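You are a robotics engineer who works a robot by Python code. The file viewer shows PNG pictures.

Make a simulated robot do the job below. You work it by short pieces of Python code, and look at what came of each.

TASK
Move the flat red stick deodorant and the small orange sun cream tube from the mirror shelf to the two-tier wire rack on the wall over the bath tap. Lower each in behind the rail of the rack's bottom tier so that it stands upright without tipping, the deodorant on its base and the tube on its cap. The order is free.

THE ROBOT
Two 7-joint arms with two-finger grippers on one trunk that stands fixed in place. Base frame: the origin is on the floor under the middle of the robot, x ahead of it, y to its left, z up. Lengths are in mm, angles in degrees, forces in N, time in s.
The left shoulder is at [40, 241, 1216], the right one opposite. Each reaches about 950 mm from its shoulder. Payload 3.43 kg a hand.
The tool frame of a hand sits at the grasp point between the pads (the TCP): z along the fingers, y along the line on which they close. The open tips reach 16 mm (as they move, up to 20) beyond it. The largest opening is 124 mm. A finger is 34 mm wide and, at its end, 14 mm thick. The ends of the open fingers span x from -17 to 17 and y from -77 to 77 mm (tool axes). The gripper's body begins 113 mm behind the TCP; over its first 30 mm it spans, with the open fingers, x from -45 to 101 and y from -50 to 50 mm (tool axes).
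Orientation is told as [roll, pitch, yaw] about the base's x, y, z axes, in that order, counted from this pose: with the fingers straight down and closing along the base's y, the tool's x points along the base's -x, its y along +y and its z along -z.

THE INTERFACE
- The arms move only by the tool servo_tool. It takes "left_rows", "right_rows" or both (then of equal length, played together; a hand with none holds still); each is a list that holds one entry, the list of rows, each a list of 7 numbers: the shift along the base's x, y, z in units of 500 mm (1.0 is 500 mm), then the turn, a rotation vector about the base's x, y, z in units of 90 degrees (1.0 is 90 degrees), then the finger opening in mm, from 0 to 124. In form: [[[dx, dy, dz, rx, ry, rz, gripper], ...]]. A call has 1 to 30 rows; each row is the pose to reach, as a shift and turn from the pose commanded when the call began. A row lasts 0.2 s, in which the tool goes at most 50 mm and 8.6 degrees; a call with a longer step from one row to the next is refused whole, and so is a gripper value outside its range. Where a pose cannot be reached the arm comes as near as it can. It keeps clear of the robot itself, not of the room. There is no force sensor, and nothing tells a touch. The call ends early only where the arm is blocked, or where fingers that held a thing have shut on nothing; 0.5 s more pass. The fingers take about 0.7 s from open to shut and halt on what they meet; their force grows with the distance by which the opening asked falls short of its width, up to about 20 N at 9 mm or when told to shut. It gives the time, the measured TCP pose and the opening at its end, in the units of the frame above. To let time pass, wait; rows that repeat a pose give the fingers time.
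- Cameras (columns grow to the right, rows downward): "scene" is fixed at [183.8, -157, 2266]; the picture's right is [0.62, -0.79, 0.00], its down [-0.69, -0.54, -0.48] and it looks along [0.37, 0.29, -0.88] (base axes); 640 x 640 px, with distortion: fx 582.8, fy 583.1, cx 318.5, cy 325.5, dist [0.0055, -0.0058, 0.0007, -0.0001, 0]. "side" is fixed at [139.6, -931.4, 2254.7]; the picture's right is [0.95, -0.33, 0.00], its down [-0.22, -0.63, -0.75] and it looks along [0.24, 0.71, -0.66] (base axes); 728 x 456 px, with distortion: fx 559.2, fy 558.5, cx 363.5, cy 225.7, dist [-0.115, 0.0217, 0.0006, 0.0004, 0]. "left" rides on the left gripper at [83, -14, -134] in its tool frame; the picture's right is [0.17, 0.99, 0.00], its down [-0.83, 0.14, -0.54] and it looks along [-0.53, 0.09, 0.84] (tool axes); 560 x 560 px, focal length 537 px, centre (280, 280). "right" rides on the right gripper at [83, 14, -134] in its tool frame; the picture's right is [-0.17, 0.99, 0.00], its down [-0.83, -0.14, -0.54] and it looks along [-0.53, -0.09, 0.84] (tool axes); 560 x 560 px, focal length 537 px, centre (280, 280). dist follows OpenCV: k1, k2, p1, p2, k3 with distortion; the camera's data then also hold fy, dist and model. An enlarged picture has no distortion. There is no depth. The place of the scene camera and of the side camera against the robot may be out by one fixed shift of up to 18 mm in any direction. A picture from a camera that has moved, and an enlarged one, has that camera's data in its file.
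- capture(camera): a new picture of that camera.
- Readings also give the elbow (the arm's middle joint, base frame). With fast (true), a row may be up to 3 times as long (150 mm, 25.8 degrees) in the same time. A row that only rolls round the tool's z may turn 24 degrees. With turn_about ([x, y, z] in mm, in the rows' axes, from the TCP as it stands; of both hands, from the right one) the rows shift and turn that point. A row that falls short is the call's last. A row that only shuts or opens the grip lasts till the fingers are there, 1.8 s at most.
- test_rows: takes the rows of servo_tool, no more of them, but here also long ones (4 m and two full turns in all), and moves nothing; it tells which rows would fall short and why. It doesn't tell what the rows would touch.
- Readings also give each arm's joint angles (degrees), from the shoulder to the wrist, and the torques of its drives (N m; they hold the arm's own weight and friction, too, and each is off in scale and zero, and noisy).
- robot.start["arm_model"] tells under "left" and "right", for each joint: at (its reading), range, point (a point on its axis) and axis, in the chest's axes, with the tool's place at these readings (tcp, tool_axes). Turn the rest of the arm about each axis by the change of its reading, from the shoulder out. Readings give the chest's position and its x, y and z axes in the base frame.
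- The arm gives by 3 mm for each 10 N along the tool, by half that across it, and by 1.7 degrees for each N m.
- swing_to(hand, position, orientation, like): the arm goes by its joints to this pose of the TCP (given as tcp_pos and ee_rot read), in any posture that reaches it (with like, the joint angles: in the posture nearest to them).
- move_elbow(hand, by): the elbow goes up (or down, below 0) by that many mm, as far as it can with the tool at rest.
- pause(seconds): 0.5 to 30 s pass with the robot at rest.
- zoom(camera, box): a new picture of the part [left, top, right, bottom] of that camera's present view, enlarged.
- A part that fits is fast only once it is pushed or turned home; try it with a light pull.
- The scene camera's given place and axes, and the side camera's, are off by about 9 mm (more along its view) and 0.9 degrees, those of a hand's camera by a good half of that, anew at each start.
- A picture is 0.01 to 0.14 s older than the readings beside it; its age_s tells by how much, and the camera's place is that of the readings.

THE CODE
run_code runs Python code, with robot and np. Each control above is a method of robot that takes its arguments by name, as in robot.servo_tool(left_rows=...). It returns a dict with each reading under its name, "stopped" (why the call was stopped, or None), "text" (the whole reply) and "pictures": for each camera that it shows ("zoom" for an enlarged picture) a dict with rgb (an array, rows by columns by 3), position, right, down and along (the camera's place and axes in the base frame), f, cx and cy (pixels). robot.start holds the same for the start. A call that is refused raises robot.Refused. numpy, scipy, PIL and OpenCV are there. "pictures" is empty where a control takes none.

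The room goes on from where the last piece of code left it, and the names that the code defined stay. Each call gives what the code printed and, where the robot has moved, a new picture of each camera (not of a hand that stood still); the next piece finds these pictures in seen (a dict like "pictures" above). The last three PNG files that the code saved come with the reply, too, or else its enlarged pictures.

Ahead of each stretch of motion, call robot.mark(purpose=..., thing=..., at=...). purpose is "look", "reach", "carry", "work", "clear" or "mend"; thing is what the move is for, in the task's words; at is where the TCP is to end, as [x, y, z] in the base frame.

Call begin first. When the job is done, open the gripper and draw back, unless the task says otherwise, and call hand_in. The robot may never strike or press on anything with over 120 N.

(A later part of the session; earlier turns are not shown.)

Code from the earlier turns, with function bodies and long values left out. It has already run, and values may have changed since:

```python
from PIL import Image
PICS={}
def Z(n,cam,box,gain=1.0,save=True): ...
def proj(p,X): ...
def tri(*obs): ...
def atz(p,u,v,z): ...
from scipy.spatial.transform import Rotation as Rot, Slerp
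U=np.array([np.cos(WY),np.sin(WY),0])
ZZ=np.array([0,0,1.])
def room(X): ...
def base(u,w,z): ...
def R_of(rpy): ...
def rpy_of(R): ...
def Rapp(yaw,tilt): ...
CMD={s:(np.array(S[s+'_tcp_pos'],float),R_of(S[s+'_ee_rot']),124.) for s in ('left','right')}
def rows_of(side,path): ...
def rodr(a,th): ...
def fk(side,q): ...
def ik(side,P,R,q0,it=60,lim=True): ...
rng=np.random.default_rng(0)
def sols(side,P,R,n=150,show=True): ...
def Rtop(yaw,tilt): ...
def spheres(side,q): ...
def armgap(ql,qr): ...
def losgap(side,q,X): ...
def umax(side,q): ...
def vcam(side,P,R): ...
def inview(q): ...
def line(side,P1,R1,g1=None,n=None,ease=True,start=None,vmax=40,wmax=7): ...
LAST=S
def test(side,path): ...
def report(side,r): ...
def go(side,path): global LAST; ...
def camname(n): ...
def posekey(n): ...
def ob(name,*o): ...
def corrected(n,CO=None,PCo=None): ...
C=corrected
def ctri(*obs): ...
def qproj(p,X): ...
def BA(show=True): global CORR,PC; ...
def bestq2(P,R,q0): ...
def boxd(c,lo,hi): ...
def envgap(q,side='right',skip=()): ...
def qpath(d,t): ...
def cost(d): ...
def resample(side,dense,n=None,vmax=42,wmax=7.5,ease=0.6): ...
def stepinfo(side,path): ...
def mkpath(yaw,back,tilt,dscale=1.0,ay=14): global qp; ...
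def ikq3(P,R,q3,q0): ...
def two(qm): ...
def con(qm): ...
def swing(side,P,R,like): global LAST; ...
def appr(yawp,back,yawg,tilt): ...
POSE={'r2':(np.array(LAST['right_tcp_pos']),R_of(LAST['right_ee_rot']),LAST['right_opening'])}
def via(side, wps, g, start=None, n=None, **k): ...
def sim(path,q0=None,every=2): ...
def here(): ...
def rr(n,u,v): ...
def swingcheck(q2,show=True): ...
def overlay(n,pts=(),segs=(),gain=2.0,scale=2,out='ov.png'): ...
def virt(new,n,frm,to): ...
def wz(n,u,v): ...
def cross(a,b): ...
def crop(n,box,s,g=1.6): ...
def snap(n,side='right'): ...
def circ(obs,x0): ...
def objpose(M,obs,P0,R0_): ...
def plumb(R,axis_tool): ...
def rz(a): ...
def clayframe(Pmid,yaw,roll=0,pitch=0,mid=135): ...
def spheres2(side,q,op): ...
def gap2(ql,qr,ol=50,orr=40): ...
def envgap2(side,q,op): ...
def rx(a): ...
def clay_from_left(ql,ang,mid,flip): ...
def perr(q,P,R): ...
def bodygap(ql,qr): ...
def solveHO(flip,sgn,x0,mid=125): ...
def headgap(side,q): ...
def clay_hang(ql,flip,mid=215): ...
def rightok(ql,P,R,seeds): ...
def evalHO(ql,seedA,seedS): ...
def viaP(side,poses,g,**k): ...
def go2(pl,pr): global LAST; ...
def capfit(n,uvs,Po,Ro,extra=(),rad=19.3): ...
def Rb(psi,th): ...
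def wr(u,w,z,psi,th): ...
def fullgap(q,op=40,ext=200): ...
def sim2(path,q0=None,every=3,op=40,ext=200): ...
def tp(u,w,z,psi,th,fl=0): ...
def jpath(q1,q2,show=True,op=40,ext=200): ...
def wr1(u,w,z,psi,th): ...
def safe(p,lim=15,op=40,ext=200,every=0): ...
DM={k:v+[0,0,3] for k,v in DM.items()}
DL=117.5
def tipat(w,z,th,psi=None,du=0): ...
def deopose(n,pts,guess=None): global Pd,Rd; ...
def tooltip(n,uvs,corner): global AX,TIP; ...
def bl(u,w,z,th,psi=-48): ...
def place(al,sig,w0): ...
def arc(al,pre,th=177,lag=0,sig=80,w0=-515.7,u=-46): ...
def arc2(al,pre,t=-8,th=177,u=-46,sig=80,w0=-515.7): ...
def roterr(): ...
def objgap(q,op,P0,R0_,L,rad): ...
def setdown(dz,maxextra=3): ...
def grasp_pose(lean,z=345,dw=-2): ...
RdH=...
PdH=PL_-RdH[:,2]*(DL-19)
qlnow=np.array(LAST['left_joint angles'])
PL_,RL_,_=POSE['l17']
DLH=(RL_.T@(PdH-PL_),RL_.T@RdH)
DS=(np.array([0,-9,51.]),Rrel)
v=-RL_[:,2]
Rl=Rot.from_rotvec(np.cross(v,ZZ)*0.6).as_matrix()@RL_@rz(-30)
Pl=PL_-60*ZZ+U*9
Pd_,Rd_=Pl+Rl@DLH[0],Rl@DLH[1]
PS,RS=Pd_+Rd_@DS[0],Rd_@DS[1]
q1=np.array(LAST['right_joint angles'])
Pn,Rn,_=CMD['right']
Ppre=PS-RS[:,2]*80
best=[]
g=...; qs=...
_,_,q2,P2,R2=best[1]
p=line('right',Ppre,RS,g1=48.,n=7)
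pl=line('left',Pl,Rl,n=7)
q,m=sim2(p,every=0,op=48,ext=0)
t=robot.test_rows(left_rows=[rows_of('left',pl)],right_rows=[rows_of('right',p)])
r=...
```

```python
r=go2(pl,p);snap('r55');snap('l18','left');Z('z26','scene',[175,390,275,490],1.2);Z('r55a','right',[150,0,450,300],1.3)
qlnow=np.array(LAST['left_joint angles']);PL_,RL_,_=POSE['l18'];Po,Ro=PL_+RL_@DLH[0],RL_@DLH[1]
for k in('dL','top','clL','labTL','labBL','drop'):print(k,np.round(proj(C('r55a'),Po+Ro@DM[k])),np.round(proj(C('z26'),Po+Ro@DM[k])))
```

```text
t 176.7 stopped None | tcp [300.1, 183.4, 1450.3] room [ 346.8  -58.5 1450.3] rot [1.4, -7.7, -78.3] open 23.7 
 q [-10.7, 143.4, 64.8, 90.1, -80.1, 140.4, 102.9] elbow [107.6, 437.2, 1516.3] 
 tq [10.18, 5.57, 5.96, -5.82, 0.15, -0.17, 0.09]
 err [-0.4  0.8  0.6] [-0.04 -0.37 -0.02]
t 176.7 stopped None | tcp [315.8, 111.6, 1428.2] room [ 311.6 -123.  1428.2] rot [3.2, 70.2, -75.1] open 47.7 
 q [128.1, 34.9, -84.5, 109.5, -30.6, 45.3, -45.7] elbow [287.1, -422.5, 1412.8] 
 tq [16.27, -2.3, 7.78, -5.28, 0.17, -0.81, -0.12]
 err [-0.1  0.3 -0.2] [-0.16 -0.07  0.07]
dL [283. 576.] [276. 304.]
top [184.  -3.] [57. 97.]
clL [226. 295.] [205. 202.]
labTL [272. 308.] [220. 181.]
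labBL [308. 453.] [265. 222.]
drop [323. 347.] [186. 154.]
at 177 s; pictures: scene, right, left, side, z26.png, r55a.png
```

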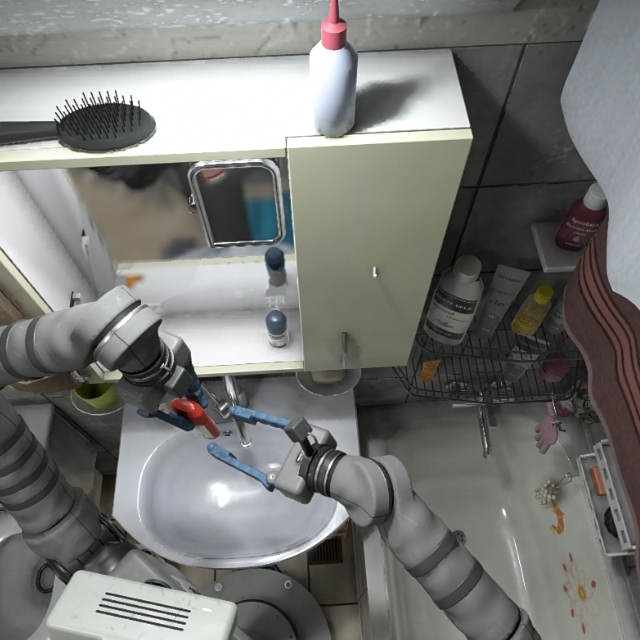

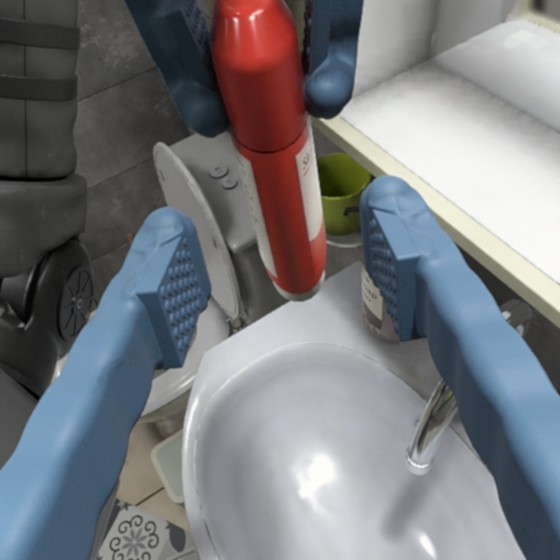

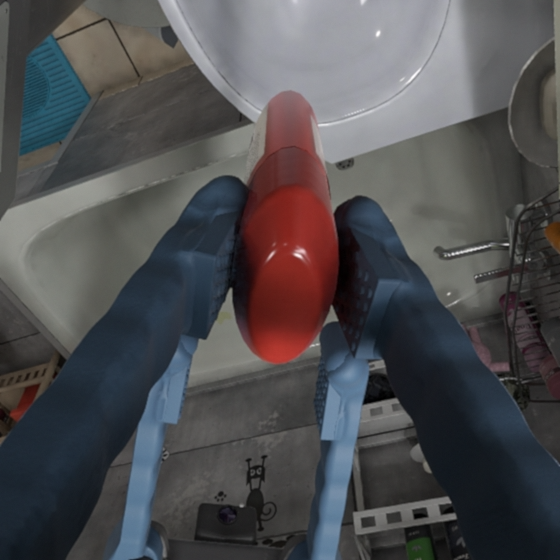

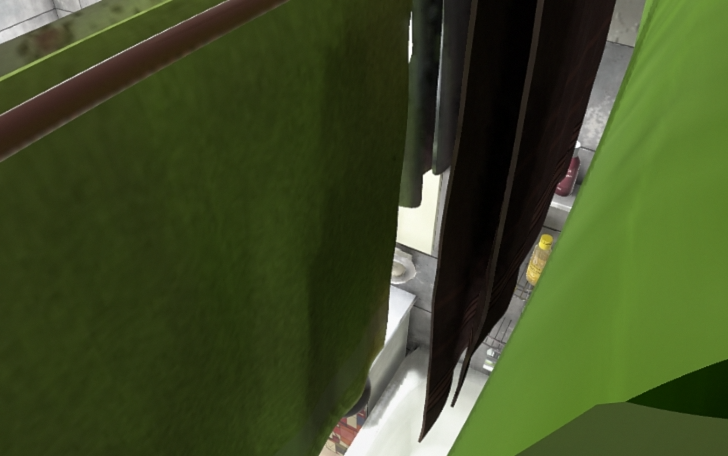

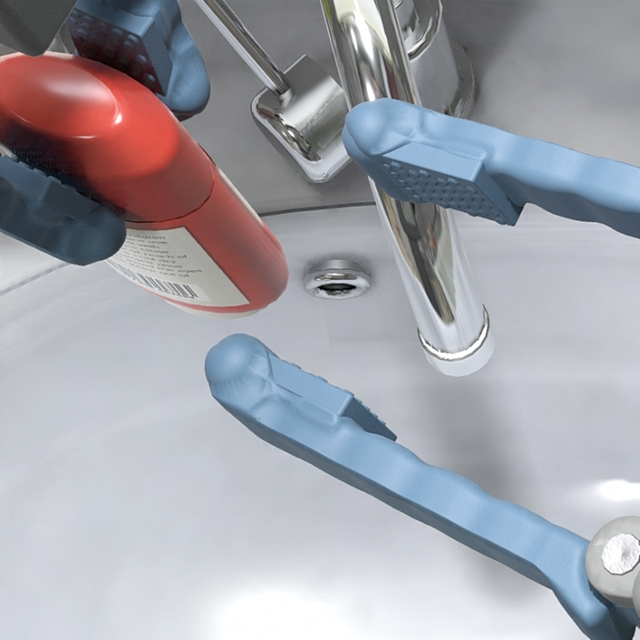

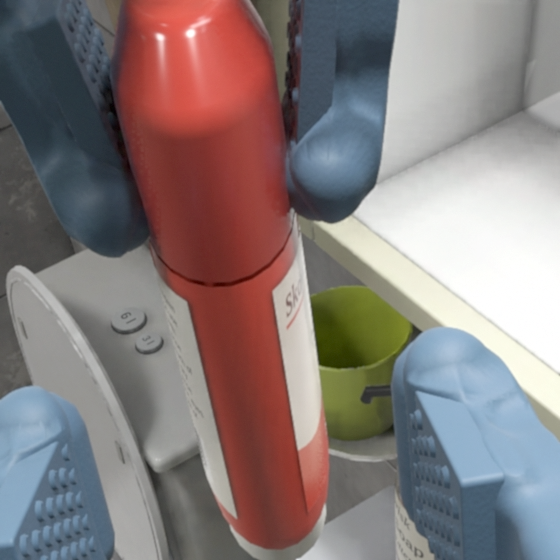

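```python
DM.update({'labTL':np.array([-7.6,25.3,75.5]),'labBL':np.array([-7.6,25.3,37.5]),'bR':np.array([0,-27.4,16.])})
Po,Ro=objpose(DM,[('r55a','clL',(226,284)),('r55a','labTL',(272,291)),('r55a','labBL',(297,449)),('r55','dL',(300,301)),('z26','top',(60,92)),('l18','clR',(294,146)),('l18','top',(281,298)),('l18','bR',(289,91))],Po,Ro)
PS,RS=Po+Ro@np.array([0,-9,51.]),Ro@DS[1]
r=safe(line('right',PS,RS,n=6),op=48,ext=0,lim=5);snap('r56')
if r and not r['stopped']:
    r=go('right',[(PS,RS,0.)]);snap('r57');snap('l19','left');Z('z27','scene',[165,385,265,485],1.2)
```

```text
pose delta [-2.02  1.53  1.29  0.38  0.96  2.61] rms 3.21
rows 6 max step 17.8 0.6
gap (11, 'green') [126.  25. -85. 108. -30.  36. -43.]
TEST: every row is in reach
t 178.4 stopped None | tcp [297.4, 186.4, 1404.7] room [ 346.7  -54.4 1404.7] rot [1.5, 70.7, -74.1] open 47.7 
 q [126.1, 24.3, -84.7, 108.0, -30.8, 36.4, -42.3] elbow [315.3, -362.6, 1422.0] 
 tq [15.85, 0.55, 7.73, -5.12, 0.13, -0.84, -0.14]
 err [-0.6  0.6 -0.2] [-0.17 -0.19  0.02]
t 179.4 stopped None | tcp [297.9, 186.6, 1404.5] room [ 347.2  -54.6 1404.5] rot [1.5, 70.7, -74.1] open 18.2 
 q [126.0, 24.3, -84.8, 108.0, -30.8, 36.4, -42.3] elbow [319.1, -361.9, 1421.8] 
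 tq [15.99, 0.17, 8.65, -4.94, 0.29, -0.67, -0.16]
 err [-0.1  0.8 -0.4] [-0.17 -0.19  0.02]
at 179 s; pictures: scene, right, side, z27.png
```

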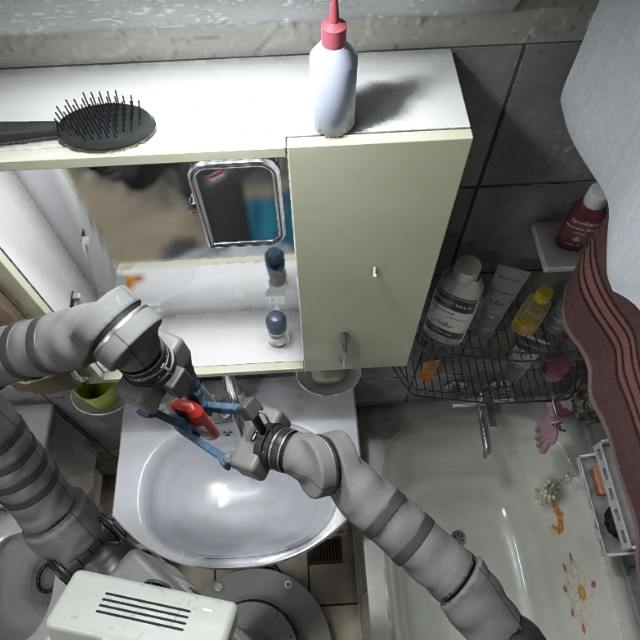

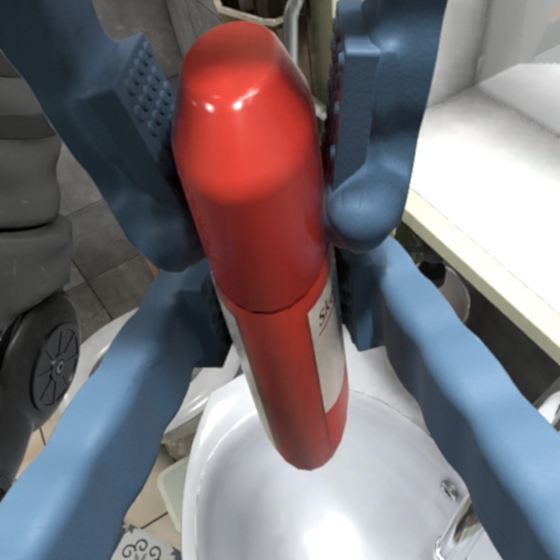

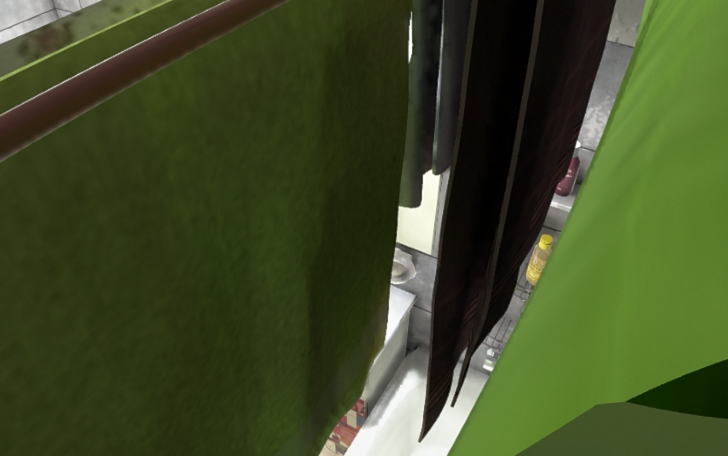

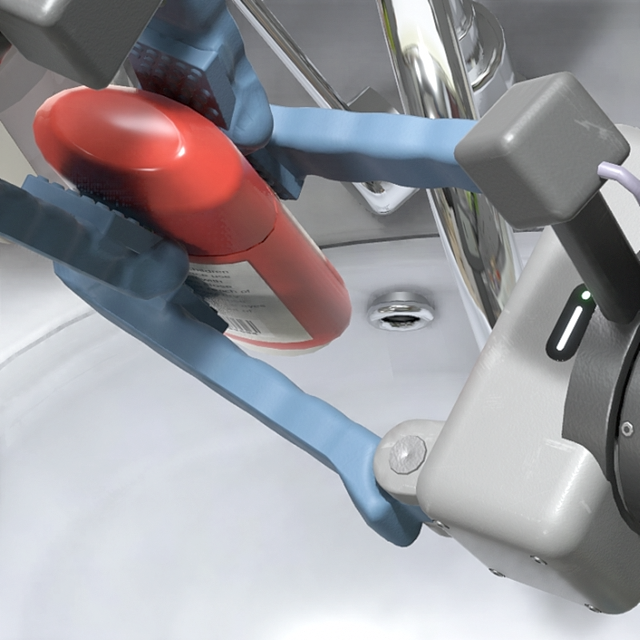

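```python
robot.mark(purpose='clear',thing='red stick deodorant',at=np.round(CMD['left'][0]).tolist())
go('left',[(CMD['left'][0],CMD['left'][1],50.)])
snap('r58');snap('l20','left')
print(LAST['right_opening'],LAST['left_opening'])
a=np.hstack([PICS['r57']['rgb'],PICS['r58']['rgb'],PICS['l20']['rgb']])
Image.fromarray((255*(a/255.)**(1/1.5)).astype(np.uint8)).save('a.png')
```

```text
t 180.2 stopped None | tcp [299.9, 183.4, 1450.1] room [ 346.7  -58.3 1450.1] rot [1.1, -7.6, -78.3] open 49.8 
 q [-10.7, 143.4, 64.8, 90.1, -80.0, 140.4, 102.9] elbow [107.6, 437.2, 1516.3] 
 tq [9.6, 5.52, 5.97, -5.59, 0.02, -0.07, 0.09]
 err [-0.6  0.8  0.4] [ 0.   -0.05 -0.06]
18.2 49.8
at 180 s; pictures: scene, left, side, a.png
```

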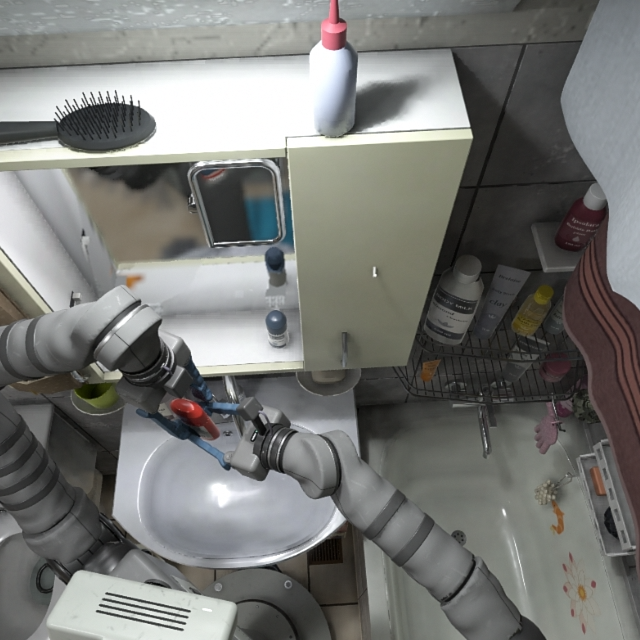

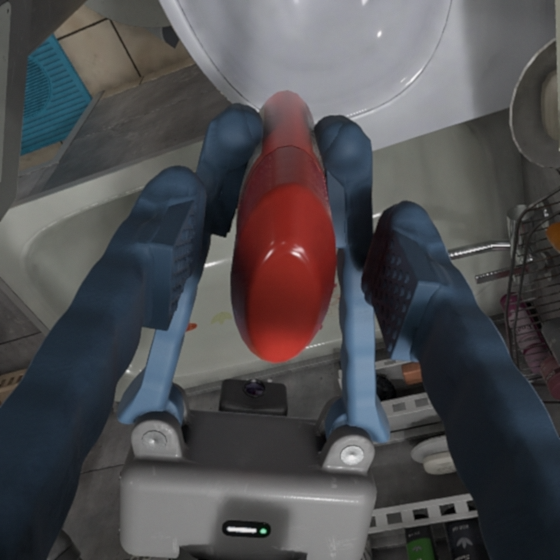

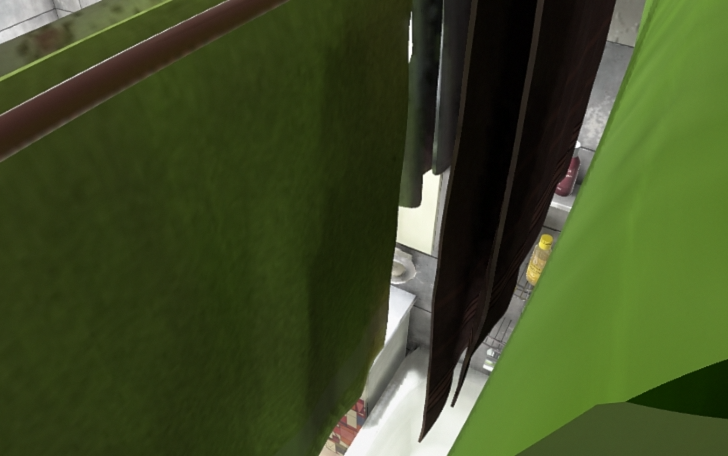

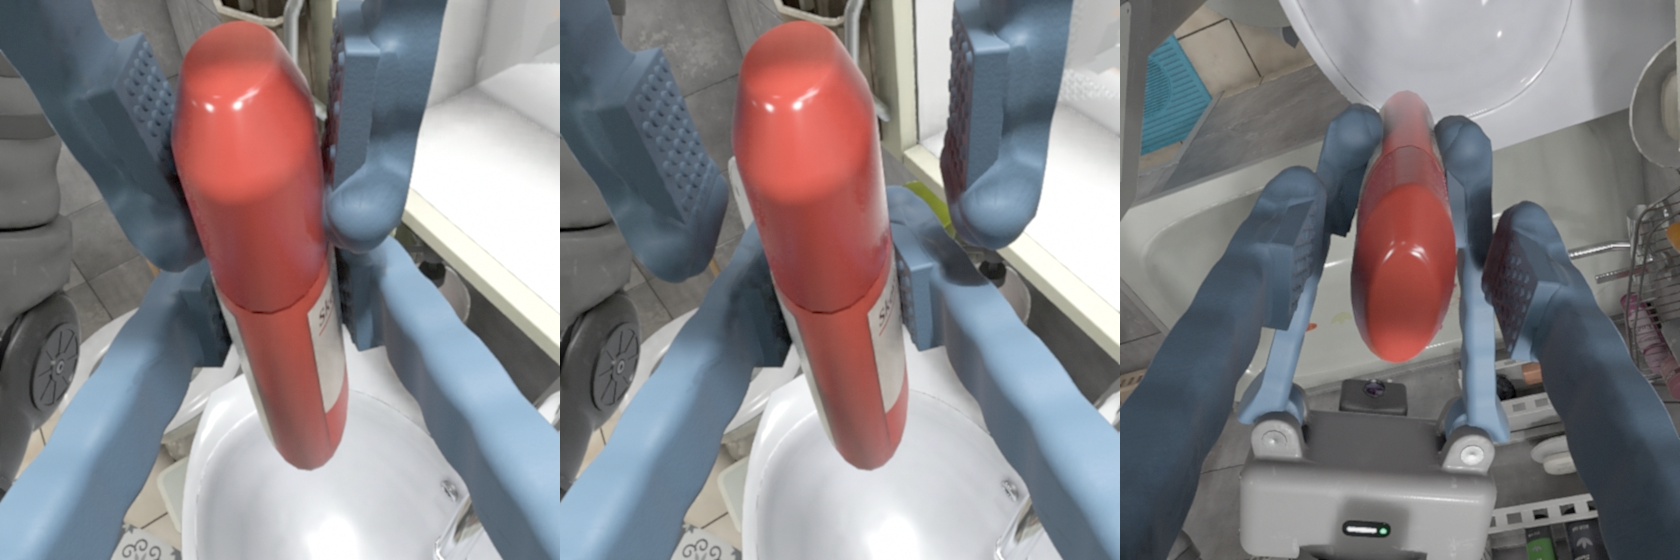

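```python
def deo_segs(P,R,b=14,bd=10):
    segs=[]
    for z,a_,b_ in [(79,27.4,b),(16,27.4,b),(0,20.2,bd)]:
        pts=[P+R@np.array([b_*np.sin(t),a_*np.cos(t),z]) for t in np.linspace(0,2*np.pi,41)]
        segs+=list(zip(pts[:-1],pts[1:]))
    segs.append((P,P+R[:,2]*117.5))
    return segs
def pad_segs(n):
    P,R,g=POSE[n];segs=[]
    for s in (-1,1):
        pts=[P+R@np.array([x,s*g/2,z]) for x,z in [(-11,-18),(11,-18),(11,18),(-11,18),(-11,-18)]]
        segs+=list(zip(pts[:-1],pts[1:]))
    return segs
pts=[Po+Ro@v for v in DM.values()]
overlay('r58',pts,deo_segs(Po,Ro)+pad_segs('r58'),gain=1.4,out='ov1.png')
overlay('l20',pts,deo_segs(Po,Ro)+pad_segs('r58')+pad_segs('l20'),gain=1.6,out='ov2.png')
print([k for k in PICS.keys()])
```

```text
['s_scene', 's_right', 's_left', 's_side', 'z1', 'z2', 'r0a', 'sd0', 'r0b', 'z3', 'r0c', 'z4', 'l0a', 'z5', 'l0b', 'z6', 'z7', 'r0d', 'r0e', 'l1', 'sc1', 'z8', 'l1a', 'l1b', 'r1', 'sc2', 'r1a', 'r1b', 'z9', 'r2', 'sc3', 'r2a', 'l1c', 'z10', 'r3', 'r3a', 'r4', 'r4a', 'z11', 'z11v', 'r5', 'sc5', 'z12', 'sd1', 'sc6', 'r5a', 'r5b', 'r5c', 'r6', 'sc7', 'r6a', 'z13', 'r0x', 'r6b', 'z14', 'r6d', 'r6e', 'r7', 'r7a', 'l1d', 'r8', 'r8a', 'r9', 'r9a', 'l1e', 'r10', 'r10a', 'r10b', 'z15', 'r11', 'r11a', 'r11b', 'r12', 'r12b', 'r13', 'z16', 'z17', 'r14', 'r15', 'r15a', 'r16', 'r17', 'r18', 'z18', 'r19', 'l2', 'r20', 'l3', 'z19', 'r21', 'l4', 'l5', 'r22', 'l5a', 'z20', 'l6', 'r23', 'r24', 'l7', 'r25', 'r26', 'l8', 'r27', 'r27a', 'r28', 'r29', 'r29a', 'r30', 'r30a', 'r31', 'r31a', 'r32', 'r32a', 'r33', 'r33a', 'r34', 'r34a', 'r35', 'r35a', 'r36', 'r36a', 'r37', 'r38', 'r39', 'l9', 'l10', 'r40', 'r41', 'l11', 'r42', 'l12', 'r43', 'r44', 'r45', 'l13', 'z21', 'r46', 'z22', 'r47', 'z23', 'r47a', 'z24', 'r48', 'r48a', 'r49', 'r50', 'r51', 'r52',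 'l14', 'z25', 'r52a', 'l14a', 'l15', 'l16', 'r53', 'l17', 'r54', 'r55', 'l18', 'z26', 'r55a', 'r56', 'r57', 'l19', 'z27', 'r58', 'l20']
at 180 s; pictures: ov1.png, ov2.png
```

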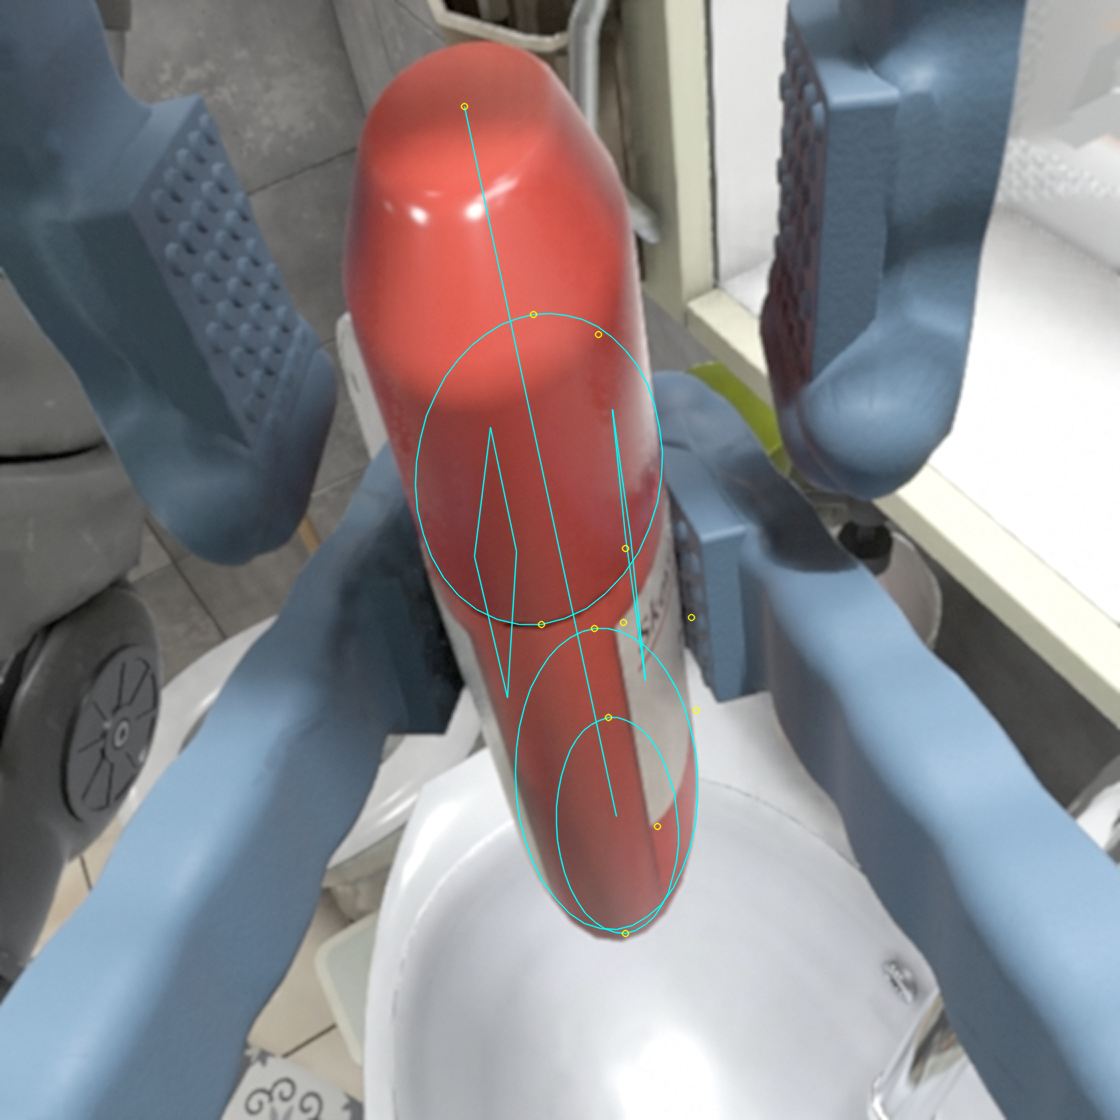

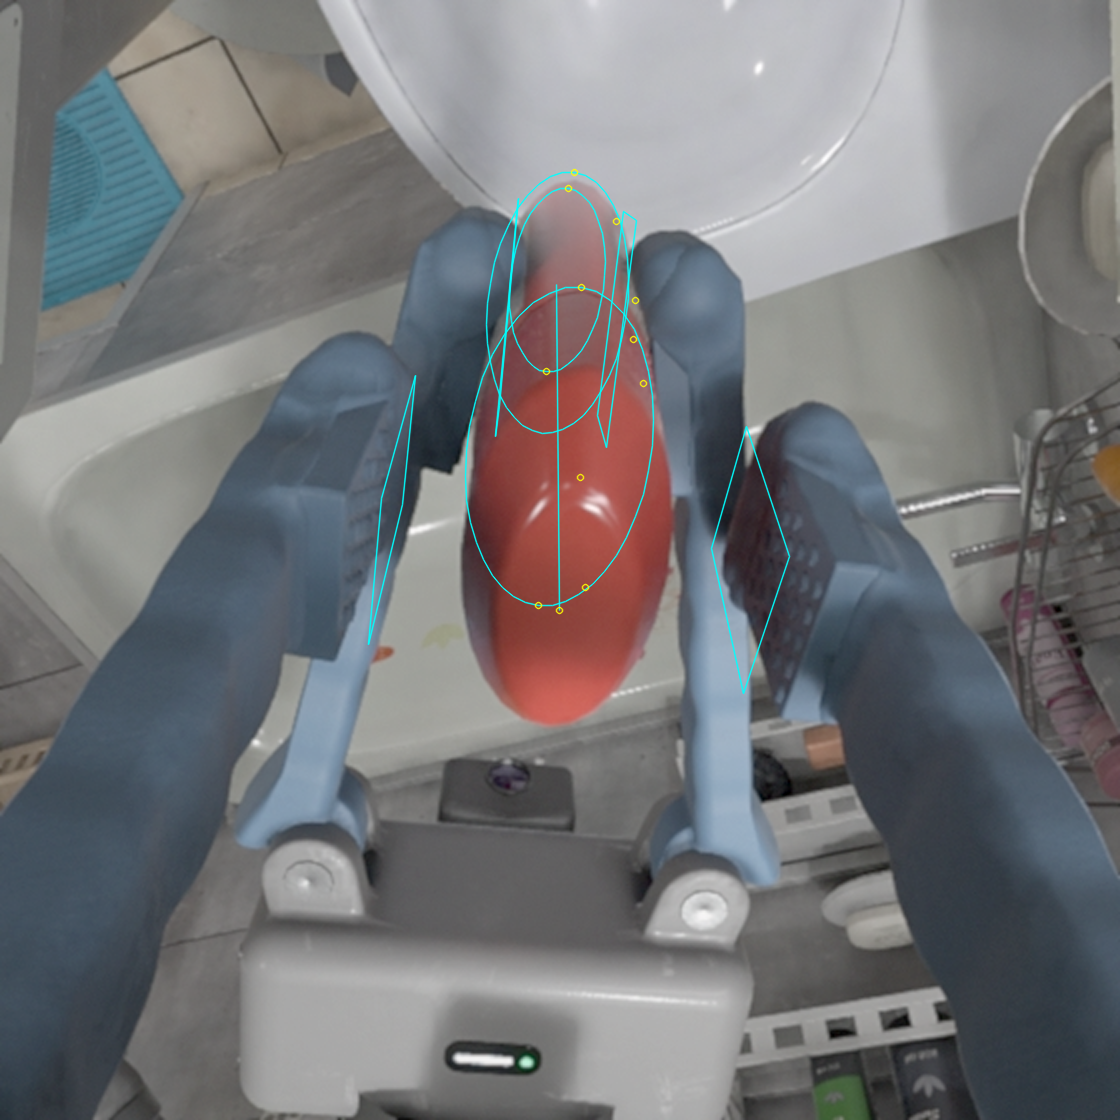

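```python
for k in ['OBS','BOX','BOXES','boxes']:
    if k in globals(): print(k,globals()[k])
P,R,_=POSE['r58'];INH=(R.T@(Po-P),R.T@Ro);print(np.round(INH[0],1),np.round(INH[1],3))
def held(u,w,z,yaw):
    R=plumb(Rtop(yaw,12),INH[1][:,2]);return base(u,w,z)-R@INH[0],R
for a in [(598,-655,931,-4),(570,-655,1000,-4),(480,-650,1000,-4)]:
    P,R=held(*a);print(a,np.round(room(P),1),np.round(rpy_of(R),1),'cam',np.round(room(P+R@np.array([89,14,-149.]))))
print(LAST['right_elbow'] if 'right_elbow' in LAST else LAST.keys())
```

```text
OBS {'shR': {'z4': (572, 497), 'l0a': (48, 137), 'l1b': (80, 59), 'r1b': (362, 100)}, 'shRf': {'z4': (575, 545), 'l0a': (28, 103), 'l1b': (69, 12), 'r1b': (437, 98)}, 'shL': {'z8': (199, 418), 'l1a': (535, 12), 'r7a': (82, 424)}, 'drop': {'z4': (183, 280), 'l0a': (420, 252), 'l1b': (388, 332), 'r2a': (290, 319), 'z11v': (318, 408), 'r3a': (287, 338)}, '50g': {'z4': (193, 305), 'l0a': (422, 214), 'l1b': (409, 300), 'r2a': (308, 418), 'z11v': (307, 426), 'r3a': (304, 416)}, 'flower': {'z4': (407, 400), 'l0a': (197, 191), 'l1b': (200, 177), 'r1b': (85, 403)}, 'crimpA': {'z8': (197, 278), 'l1a': (311, 320), 'r7a': (56, 98), 'r8a': (8, 92)}, 'crimpB': {'z8': (277, 172), 'l1a': (120, 511), 'r7a': (364, 45), 'r8a': (416, 29)}, 'tdrop': {'l1a': (172, 244), 'r7a': (254, 333), 'r8a': (264, 352)}, 'w2f': {'r0b': (215, 96), 'z3': (190, 428), 'r1a': (470, 273), 'r5b': (415, 525)}, 'w3b': {'r0b': (316, 262), 'z3': (206, 224), 'r1a': (231, 283), 'r5a': (266, 106)}, 'w3f': {'r0b': (171, 118), 'z3': (237, 433), 'r5c': (36, 555)}, 'w4b': {'r0b': (279, 286), 'z3': (251, 221), 'r1a': (235, 233), 'r5a': (372, 98)}, 'w4f': {'r0b': (126, 138), 'z3': (285, 438), 'r1a': (494, 162)}, 'w5b': {'r0b': (240, 307), 'z3': (297, 220), 'r1a': (240, 183), 'r5a': (481, 91), 'r10a':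 (447, 76)}, 'w5f': {'r0b': (82, 158), 'z3': (333, 443), 'r1a': (505, 107), 'r4a': (86, 484)}, 'w6b': {'r0b': (204, 331), 'z3': (342, 216), 'r1a': (243, 135), 'r10a': (511, 76), 'r11': (448, 246)}, 'w6f': {'r0b': (40, 179), 'z3': (381, 448), 'r4a': (191, 494)}, 'w7b': {'r0b': (168, 353), 'z3': (387, 214), 'r1a': (247, 87), 'r10': (449, 168), 'r11': (502, 245)}, 'w8b': {'r0b': (131, 375), 'r1a': (252, 39), 'r4a': (281, 95), 'r10': (482, 167)}, 'cab': {'r0b': (385, 494), 'z3': (124, 265)}, 't2f': {'r0d': (267, 164), 'z3': (285, 179)}, 't3f': {'r0d': (198, 191), 'z3': (341, 184)}, 't4f': {'r0d': (129, 218), 'z3': (397, 189)}, 't5f': {'r0d': (61, 243), 'z3': (454, 194)}, '75cond': {'r0a': (233, 273), 'z2': (358, 392), 'r0c': (317, 172), 'r0e': (436, 20)}, 'condL': {'r0a': (262, 441), 'z2': (378, 275), 'r0c': (374, 503), 'r0e': (491, 333)}, 'condR': {'r0a': (182, 450), 'z2': (467, 302), 'r0c': (217, 525), 'r0e': (343, 351)}, 'drain': {'s_right': (186, 138), 's_scene': (458, 538), 'r6': (373, 40)}, 'overflow': {'s_left': (312, 81), 'z7': (441, 214), 'r1': (399, 502)}, 'labTR': {'l0a': (342, 322), 'l1b': (275, 356), 'z4': (251, 247), 'r2a': (476, 88), 'r3a': (497, 118)}, 'labTL': {'l0a': (491, 333), 'l1b': (413, 434), 'r2a': (52, 125), 'r3a': (27, 156)}, 'labBR': {'l0a': (350, 241), 'l1b': (327, 294), 'z4': (264, 303), 'r2a': (490, 315), 'r3a': (498, 310)}, 'labBL': {'l0a': (486, 254), 'l1b': (453, 368), 'r2a': (113, 332)}, 'w1b': {'r1a': (224, 383), 'r0b': (396, 213), 'r5a': (57, 121)}, 'railwall': {'r1a': (162, 437), 'r0b': (490, 222), 'r11': (71, 194)}, 'rimwall': {'r1a': (222, 484), 'r0b': (473, 160), 'r11': (116, 257)}, 'r50': {'r1b': (140, 413), 'l0a': (201, 171), 'l1b': (216, 162), 'z4': (408, 416)}, 'padL2': {'r2': (151, 369), 'z10': (123, 318)}, 'padR2': {'r2': (437, 334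), 'l1c': (171, 250)}, 'w9b': {'r4a': (363, 86), 'r0b': (96, 398), 'r5': (541, 320), 'r10': (517, 166)}, 'w10b': {'r4a': (449, 77), 'r0b': (61, 420)}, 'w11b': {'r4a': (536, 70), 'r0b': (27, 441)}, 'grout': {'r4': (287, 63), 'r0b': (358, 503), 'r5': (229, 86)}, 'grout2': {'r0b': (292, 97), 'r1a': (372, 422), 'z3': (170, 327), 'r5a': (329, 381)}, 't7': {'r7a': (242, 437), 'l1a': (192, 152), 'r8a': (248, 452)}, 'tB': {'r7a': (104, 137), 'l1a': (280, 318), 'r8a': (73, 137)}, '75clay': {'r0d': (26, 514), 'z2': (277, 258), 'r15': (276, 217)}, 'clayleaf': {'r15': (257, 116), 'z16': (194, 483)}, '650': {'r15': (56, 250), 'r0d': (285, 380)}, 't6f': {'r15a': (47, 500), 'z3': (511, 199)}, 't7f': {'r15a': (180, 496), 'z3': (568, 205)}, 't8f': {'r15a': (316, 493), 'z3': (626, 210)}}
BOX {'cab': ([500, -437, 1215], [650, -231, 1830]), 'handle': ([470, -312, 1275], [500, -295, 1405]), 'shelf': ([499, -232, 1215], [650, 180, 1238]), 'lwall': ([499, 160, 1215], [650, 180, 1830]), 'rollon': ([542, -205, 1233], [586, -161, 1336]), 'basin': ([110, -200, 700], [650, 250, 900]), 'tap': ([400, -120, 900], [620, -20, 1130]), 'dish': ([510, -350, 990], [650, -210, 1060]), 'basket': ([480, 180, 1100], [650, 480, 1500]), 'toptier': ([530, -900, 1170], [650, -445, 1218]), 'towel': ([-120, -720, 1435], [500, -660, 2200]), 'rim': ([-900, -425, 0], [650, -340, 610]), 'farwall': ([-900, -1200, 0], [650, -985, 2400]), 'wallshelf': ([50, -1040, 850], [470, -900, 1500]), 'beads': ([300, -960, 550], [450, -850, 900]), 'bathtap': ([430, -740, 700], [650, -560, 900]), 'lowtier': ([480, -900, 800], [650, -445, 972]), 'green': ([-700, -600, 1480], [-20, -540, 2200]), 'basin2': ([170, -330, 700], [650, -200, 900])}
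[-53.    0.7  -0.5] [[ 0.    -0.213  0.977]
 [-1.    -0.002 -0.   ]
 [ 0.002 -0.977 -0.213]]
(598, -655, 931, -4) [ 606.8 -662.8  982.6] [ -0.1  77.7 175.9] cam [ 507. -583. 1101.]
(570, -655, 1000, -4) [ 578.8 -662.8 1051.6] [ -0.1  77.7 175.9] cam [ 479. -583. 1170.]
(480, -650, 1000, -4) [ 488.8 -657.8 1051.6] [ -0.1  77.7 175.9] cam [ 389. -578. 1170.]
[316.5, -363.9, 1422.9]
at 180 s; pictures: none, as the robot has not moved
```

```python
Pc,Rc,_=CMD['right']
PE,RE=held(485,-636,1000,-2)
def mk(mid):
    return viaP('right',[(Pc-32*Ro[:,2]-28*Rc[:,2]*np.array([1,1,0]),Rc)]+[(base(*m[:3]),Rtop(m[3],m[4])) for m in mid]+[(PE,RE)],0.,vmax=40,wmax=6.5)
p=mk([(365,-230,1290,82,15),(420,-440,1160,40,12)])
print(len(p));stepinfo('right',p);print(sim2(p,every=2,op=20,ext=0));t=test('right',p)
```

```text
21
rows 21 max step 39.1 6.3
0 tip [ 342.  -61. 1396.] [125.  26. -85. 110. -31.  36. -43.] 0.0 (21, 'green') elb [  -4. -491. 1416.]
2 tip [ 336. -108. 1355.] [120.  33. -87. 115. -33.  35. -46.] 0.0 (38, 'green') elb [ -30. -521. 1382.]
4 tip [ 351. -176. 1319.] [120.  41. -95. 121. -36.  26. -42.] 0.0 (54, 'green') elb [ -76. -540. 1364.]
6 tip [ 368. -243. 1282.] [ 123.   47. -105.  124.  -39.   14.  -35.] 0.0 (60, 'green') elb [-112. -546. 1358.]
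8 tip [ 384. -307. 1242.] [ 131.   47. -123.  127.  -39.   -3.  -27.] 0.0 (40, 'green') elb [-130. -538. 1378.]
10 tip [ 399. -367. 1204.] [ 137.   42. -138.  127.  -29.  -22.  -25.] 0.0 (13, 'green') elb [-115. -521. 1408.]
12 tip [ 417. -429. 1166.] [ 135.   36. -145.  125.  -17.  -38.  -25.] 0.0 (10, 'green') elb [ -82. -515. 1412.]
14 tip [ 437. -494. 1130.] [ 129.   31. -147.  119.   -4.  -50.  -24.] 0.0 (24, 'green') elb [ -42. -515. 1398.]
16 tip [ 459. -556. 1096.] [ 123.   26. -147.  111.    9.  -58.  -24.] 0.0 (48, 'green') elb [   3. -512. 1376.]
18 tip [ 483. -616. 1066.] [ 116.   19. -146.   98.   22.  -64.  -24.] 0.0 (76, 'lowtier') elb [  50. -501. 1347.]
20 tip [ 494. -644. 1052.] [ 113.   16. -146.   91.   29.  -65.  -25.] 0.0 (62, 'lowtier') elb [  74. -493. 1330.]
(array([ 112.87577177,   15.83395268, -146.32817828,   91.04346223,   28.89199598,  -64.76979233,  -24.72587946]), (9, 'green'))
TEST: every row is in reach
at 180 s; pictures: scene, side
```

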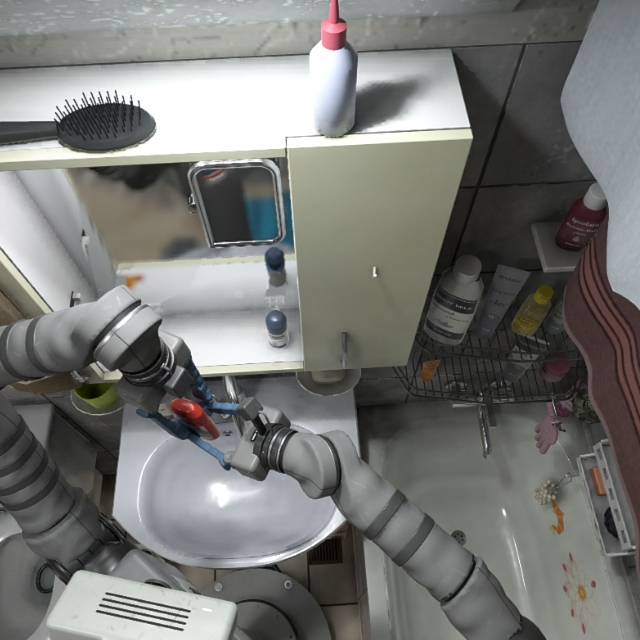

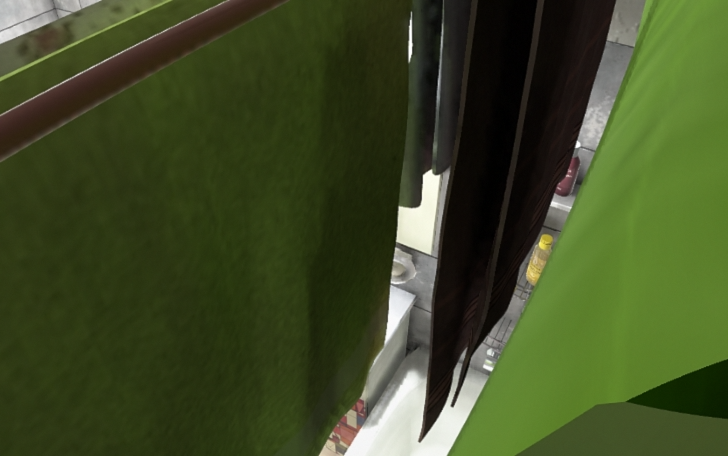

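```python
for mid in [[(350,-170,1240,92,15),(410,-380,1110,50,12)],[(360,-200,1230,85,15),(420,-400,1100,45,12)],[(370,-200,1250,85,12),(440,-400,1120,45,10)]]:
    p=mk(mid);print(mid,len(p));print(sim2(p,every=3,op=20,ext=0));t=test('right',p)
# clearance of the cap from the left fingers on the way out, in the left tool frame
Pl,Rl,_=POSE['l20']
for P,R,g in p[:5]:
    Pd=P+R@INH[0];Rd=R@INH[1];print(np.round(Rl.T@(Pd+Rd[:,2]*117.5-Pl),1),np.round(Rl.T@(P+R@np.array([89,14,-149.])-Pl)))
```

```text
[(350, -170, 1240, 92, 15), (410, -380, 1110, 50, 12)] 23
0 tip [ 342.  -62. 1397.] [125.  26. -85. 110. -31.  36. -43.] 0.0 (21, 'green') elb [  -5. -491. 1416.]
3 tip [ 338. -118. 1316.] [117.  35. -90. 120. -34.  30. -46.] 0.0 (57, 'green') elb [ -35. -532. 1362.]
6 tip [ 354. -185. 1226.] [ 111.   43. -101.  128.  -38.   13.  -45.] 0.0 (97, 'towel') elb [ -74. -558. 1314.]
9 tip [ 378. -272. 1161.] [ 116.   46. -120.  130.  -37.  -10.  -39.] 0.0 (91, 'towel') elb [ -99. -559. 1320.]
12 tip [ 405. -362. 1116.] [ 118.   43. -132.  128.  -23.  -32.  -39.] 0.0 (87, 'towel') elb [ -85. -555. 1330.]
15 tip [ 435. -460. 1085.] [ 115.   39. -135.  120.   -8.  -48.  -38.] 0.0 (95, 'towel') elb [ -56. -553. 1320.]
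18 tip [ 464. -554. 1062.] [ 110.   32. -134.  109.    9.  -60.  -37.] 0.0 (73, 'lowtier') elb [ -11. -545. 1306.]
21 tip [ 491. -634. 1052.] [ 106.   25. -133.   93.   25.  -67.  -37.] 0.0 (62, 'lowtier') elb [  38. -527. 1291.]
22 tip [ 494. -644. 1052.] [ 106.   24. -133.   91.   27.  -67.  -37.] 0.0 (62, 'lowtier') elb [  44. -525. 1289.]
(array([ 105.77328537,   23.69633547, -132.79558515,   91.04370389,   26.94184362,  -67.13971605,  -37.31900627]), (21, 'green'))
TEST: every row is in reach
[(360, -200, 1230, 85, 15), (420, -400, 1100, 45, 12)] 22
0 tip [ 342.  -62. 1397.] [125.  26. -85. 110. -31.  36. -43.] 0.0 (21, 'green') elb [  -5. -491. 1415.]
3 tip [ 340. -125. 1317.] [118.  36. -90. 120. -34.  29. -45.] 0.0 (54, 'green') elb [ -41. -533. 1364.]
6 tip [ 360. -200. 1230.] [ 117.   44. -106.  128.  -39.    8.  -39.] 0.0 (80, 'green') elb [ -84. -552. 1338.]
9 tip [ 386. -289. 1158.] [ 121.   44. -126.  130.  -35.  -17.  -35.] 0.0 (73, 'green') elb [ -94. -550. 1344.]
12 tip [ 414. -382. 1106.] [ 119.   40. -136.  127.  -19.  -39.  -36.] 0.0 (78, 'green') elb [ -68. -549. 1340.]
15 tip [ 445. -483. 1076.] [ 115.   35. -137.  118.   -3.  -53.  -35.] 0.0 (90, 'lowtier') elb [ -34. -546. 1325.]
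18 tip [ 475. -580. 1056.] [ 110.   28. -136.  104.   15.  -64.  -34.] 0.0 (66, 'lowtier') elb [  12. -535. 1308.]
21 tip [ 494. -644. 1052.] [ 107.   23. -135.   91.   27.  -67.  -35.] 0.0 (62, 'lowtier') elb [  49. -520. 1296.]
(array([ 107.10098758,   22.5178701 , -135.13904983,   91.04367767,   27.30767265,  -66.79452427,  -35.2494154 ]), (21, 'green'))
TEST: every row is in reach
[(370, -200, 1250, 85, 12), (440, -400, 1120, 45, 10)] 22
0 tip [ 342.  -62. 1397.] [125.  26. -85. 110. -31.  36. -43.] 0.0 (21, 'green') elb [  -5. -491. 1416.]
3 tip [ 343. -128. 1322.] [118.  36. -90. 119. -34.  29. -45.] 0.0 (56, 'green') elb [ -41. -534. 1362.]
6 tip [ 372. -207. 1244.] [ 114.   44. -103.  127.  -37.    7.  -40.] 0.0 (89, 'towel') elb [ -80. -555. 1326.]
9 tip [ 405. -295. 1178.] [ 118.   44. -121.  127.  -33.  -17.  -37.] 0.0 (78, 'cab') elb [ -87. -554. 1333.]
12 tip [ 436. -386. 1126.] [ 117.   39. -132.  124.  -17.  -38.  -38.] 0.0 (84, 'green') elb [ -60. -549. 1334.]
15 tip [ 462. -486. 1088.] [ 113.   35. -134.  115.   -1.  -53.  -37.] 0.0 (86, 'toptier') elb [ -28. -546. 1320.]
18 tip [ 483. -582. 1062.] [ 109.   29. -134.  103.   16.  -63.  -36.] 0.0 (73, 'lowtier') elb [  13. -536. 1303.]
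21 tip [ 494. -644. 1052.] [ 106.   24. -133.   91.   27.  -67.  -37.] 0.0 (62, 'lowtier') elb [  45. -524. 1290.]
(array([ 105.98417493,   23.51618838, -133.16370073,   91.04369552,   26.99990458,  -67.08718753,  -36.99673525]), (21, 'green'))
TEST: every row is in reach
[ -9.6  -2.6 -11.5] [-125.   16.  -62.]
[-24.3  -2.1   8.5] [-139.   17.  -42.]
[-42.1  11.1  40.2] [-158.   27.  -10.]
[-58.1  28.5  71.3] [-176.   37.   25.]
[-73.9  47.7 101.6] [-194.   46.   59.]
at 180 s; pictures: scene, side
```

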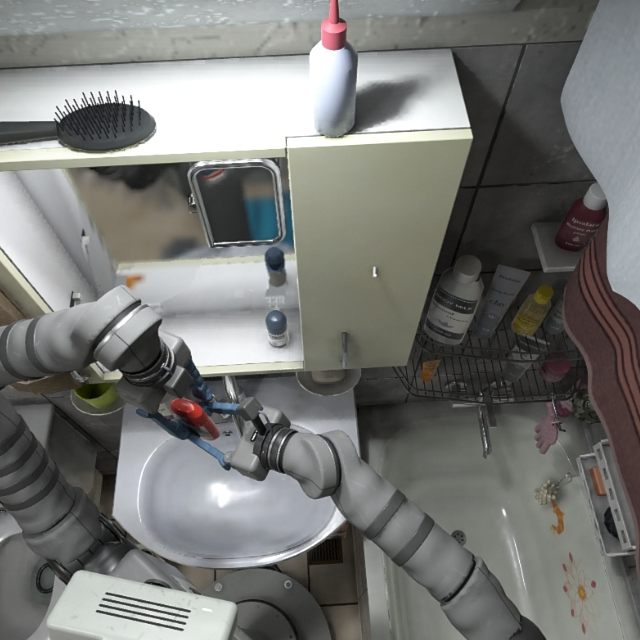

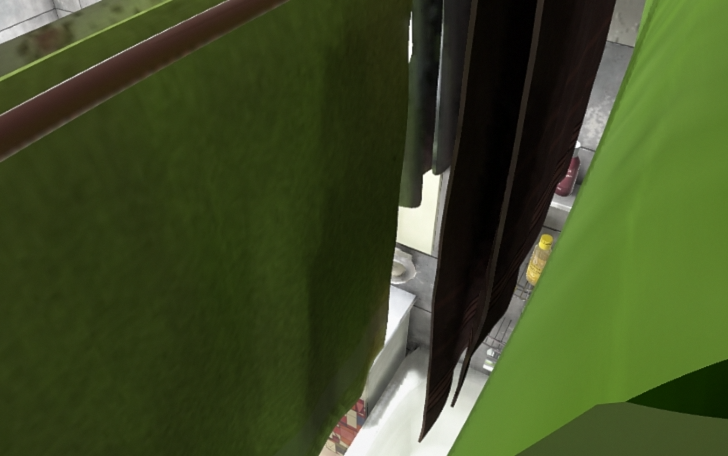

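```python
robot.mark(purpose='carry',thing='red stick deodorant',at=np.round(PE).tolist())
p=viaP('right',[(Pc-32*Ro[:,2]-28*Rc[:,2]*np.array([1,1,0]),Rc),(base(348,-150,1280),Rtop(94,16))],0.,vmax=36,wmax=6)
for P,R,g in p[:4]:
    Pd=P+R@INH[0];Rd=R@INH[1];print(np.round(Rl.T@(Pd+Rd[:,2]*117.5-Pl),1))
safe(p,lim=15,op=20,ext=0)
snap('r59');snap('l21','left')
a=np.hstack([PICS['r58']['rgb'],PICS['r59']['rgb'],PICS['l21']['rgb']])
Image.fromarray((255*(a/255.)**(1/1.5)).astype(np.uint8)).save('a.png')
def inhand(n):
    P,R,_=POSE[n];return P+R@INH[0],R@INH[1]
Pd,Rd=inhand('r59');overlay('r59',[Pd+Rd@v for v in DM.values()],deo_segs(Pd,Rd),gain=1.4,out='ov1.png')
```

```text
[ -8.9  -2.2 -13. ]
[-21.8  -2.7   4. ]
[-36.9   5.5  32. ]
[-50.4  15.9  60.6]
rows 7 max step 32.8 3.8
gap (21, 'green') [117.  39. -96. 125. -36.  20. -42.]
TEST: every row is in reach
t 182.2 stopped None | tcp [358.6, 114.9, 1279.8] room [ 346.  -148.5 1279.8] rot [-0.4, 74.1, -86.4] open 18.2 
 q [116.7, 39.1, -96.1, 124.8, -35.6, 19.1, -42.4] elbow [311.2, -448.1, 1347.9] 
 tq [17.72, -1.34, 8.69, -3.5, 0.0, -1.02, -0.1]
 err [-2.4 -0.2 -0.2] [ 0.09  0.12 -0.02]
at 182 s; pictures: scene, right, side, a.png, ov1.png
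```

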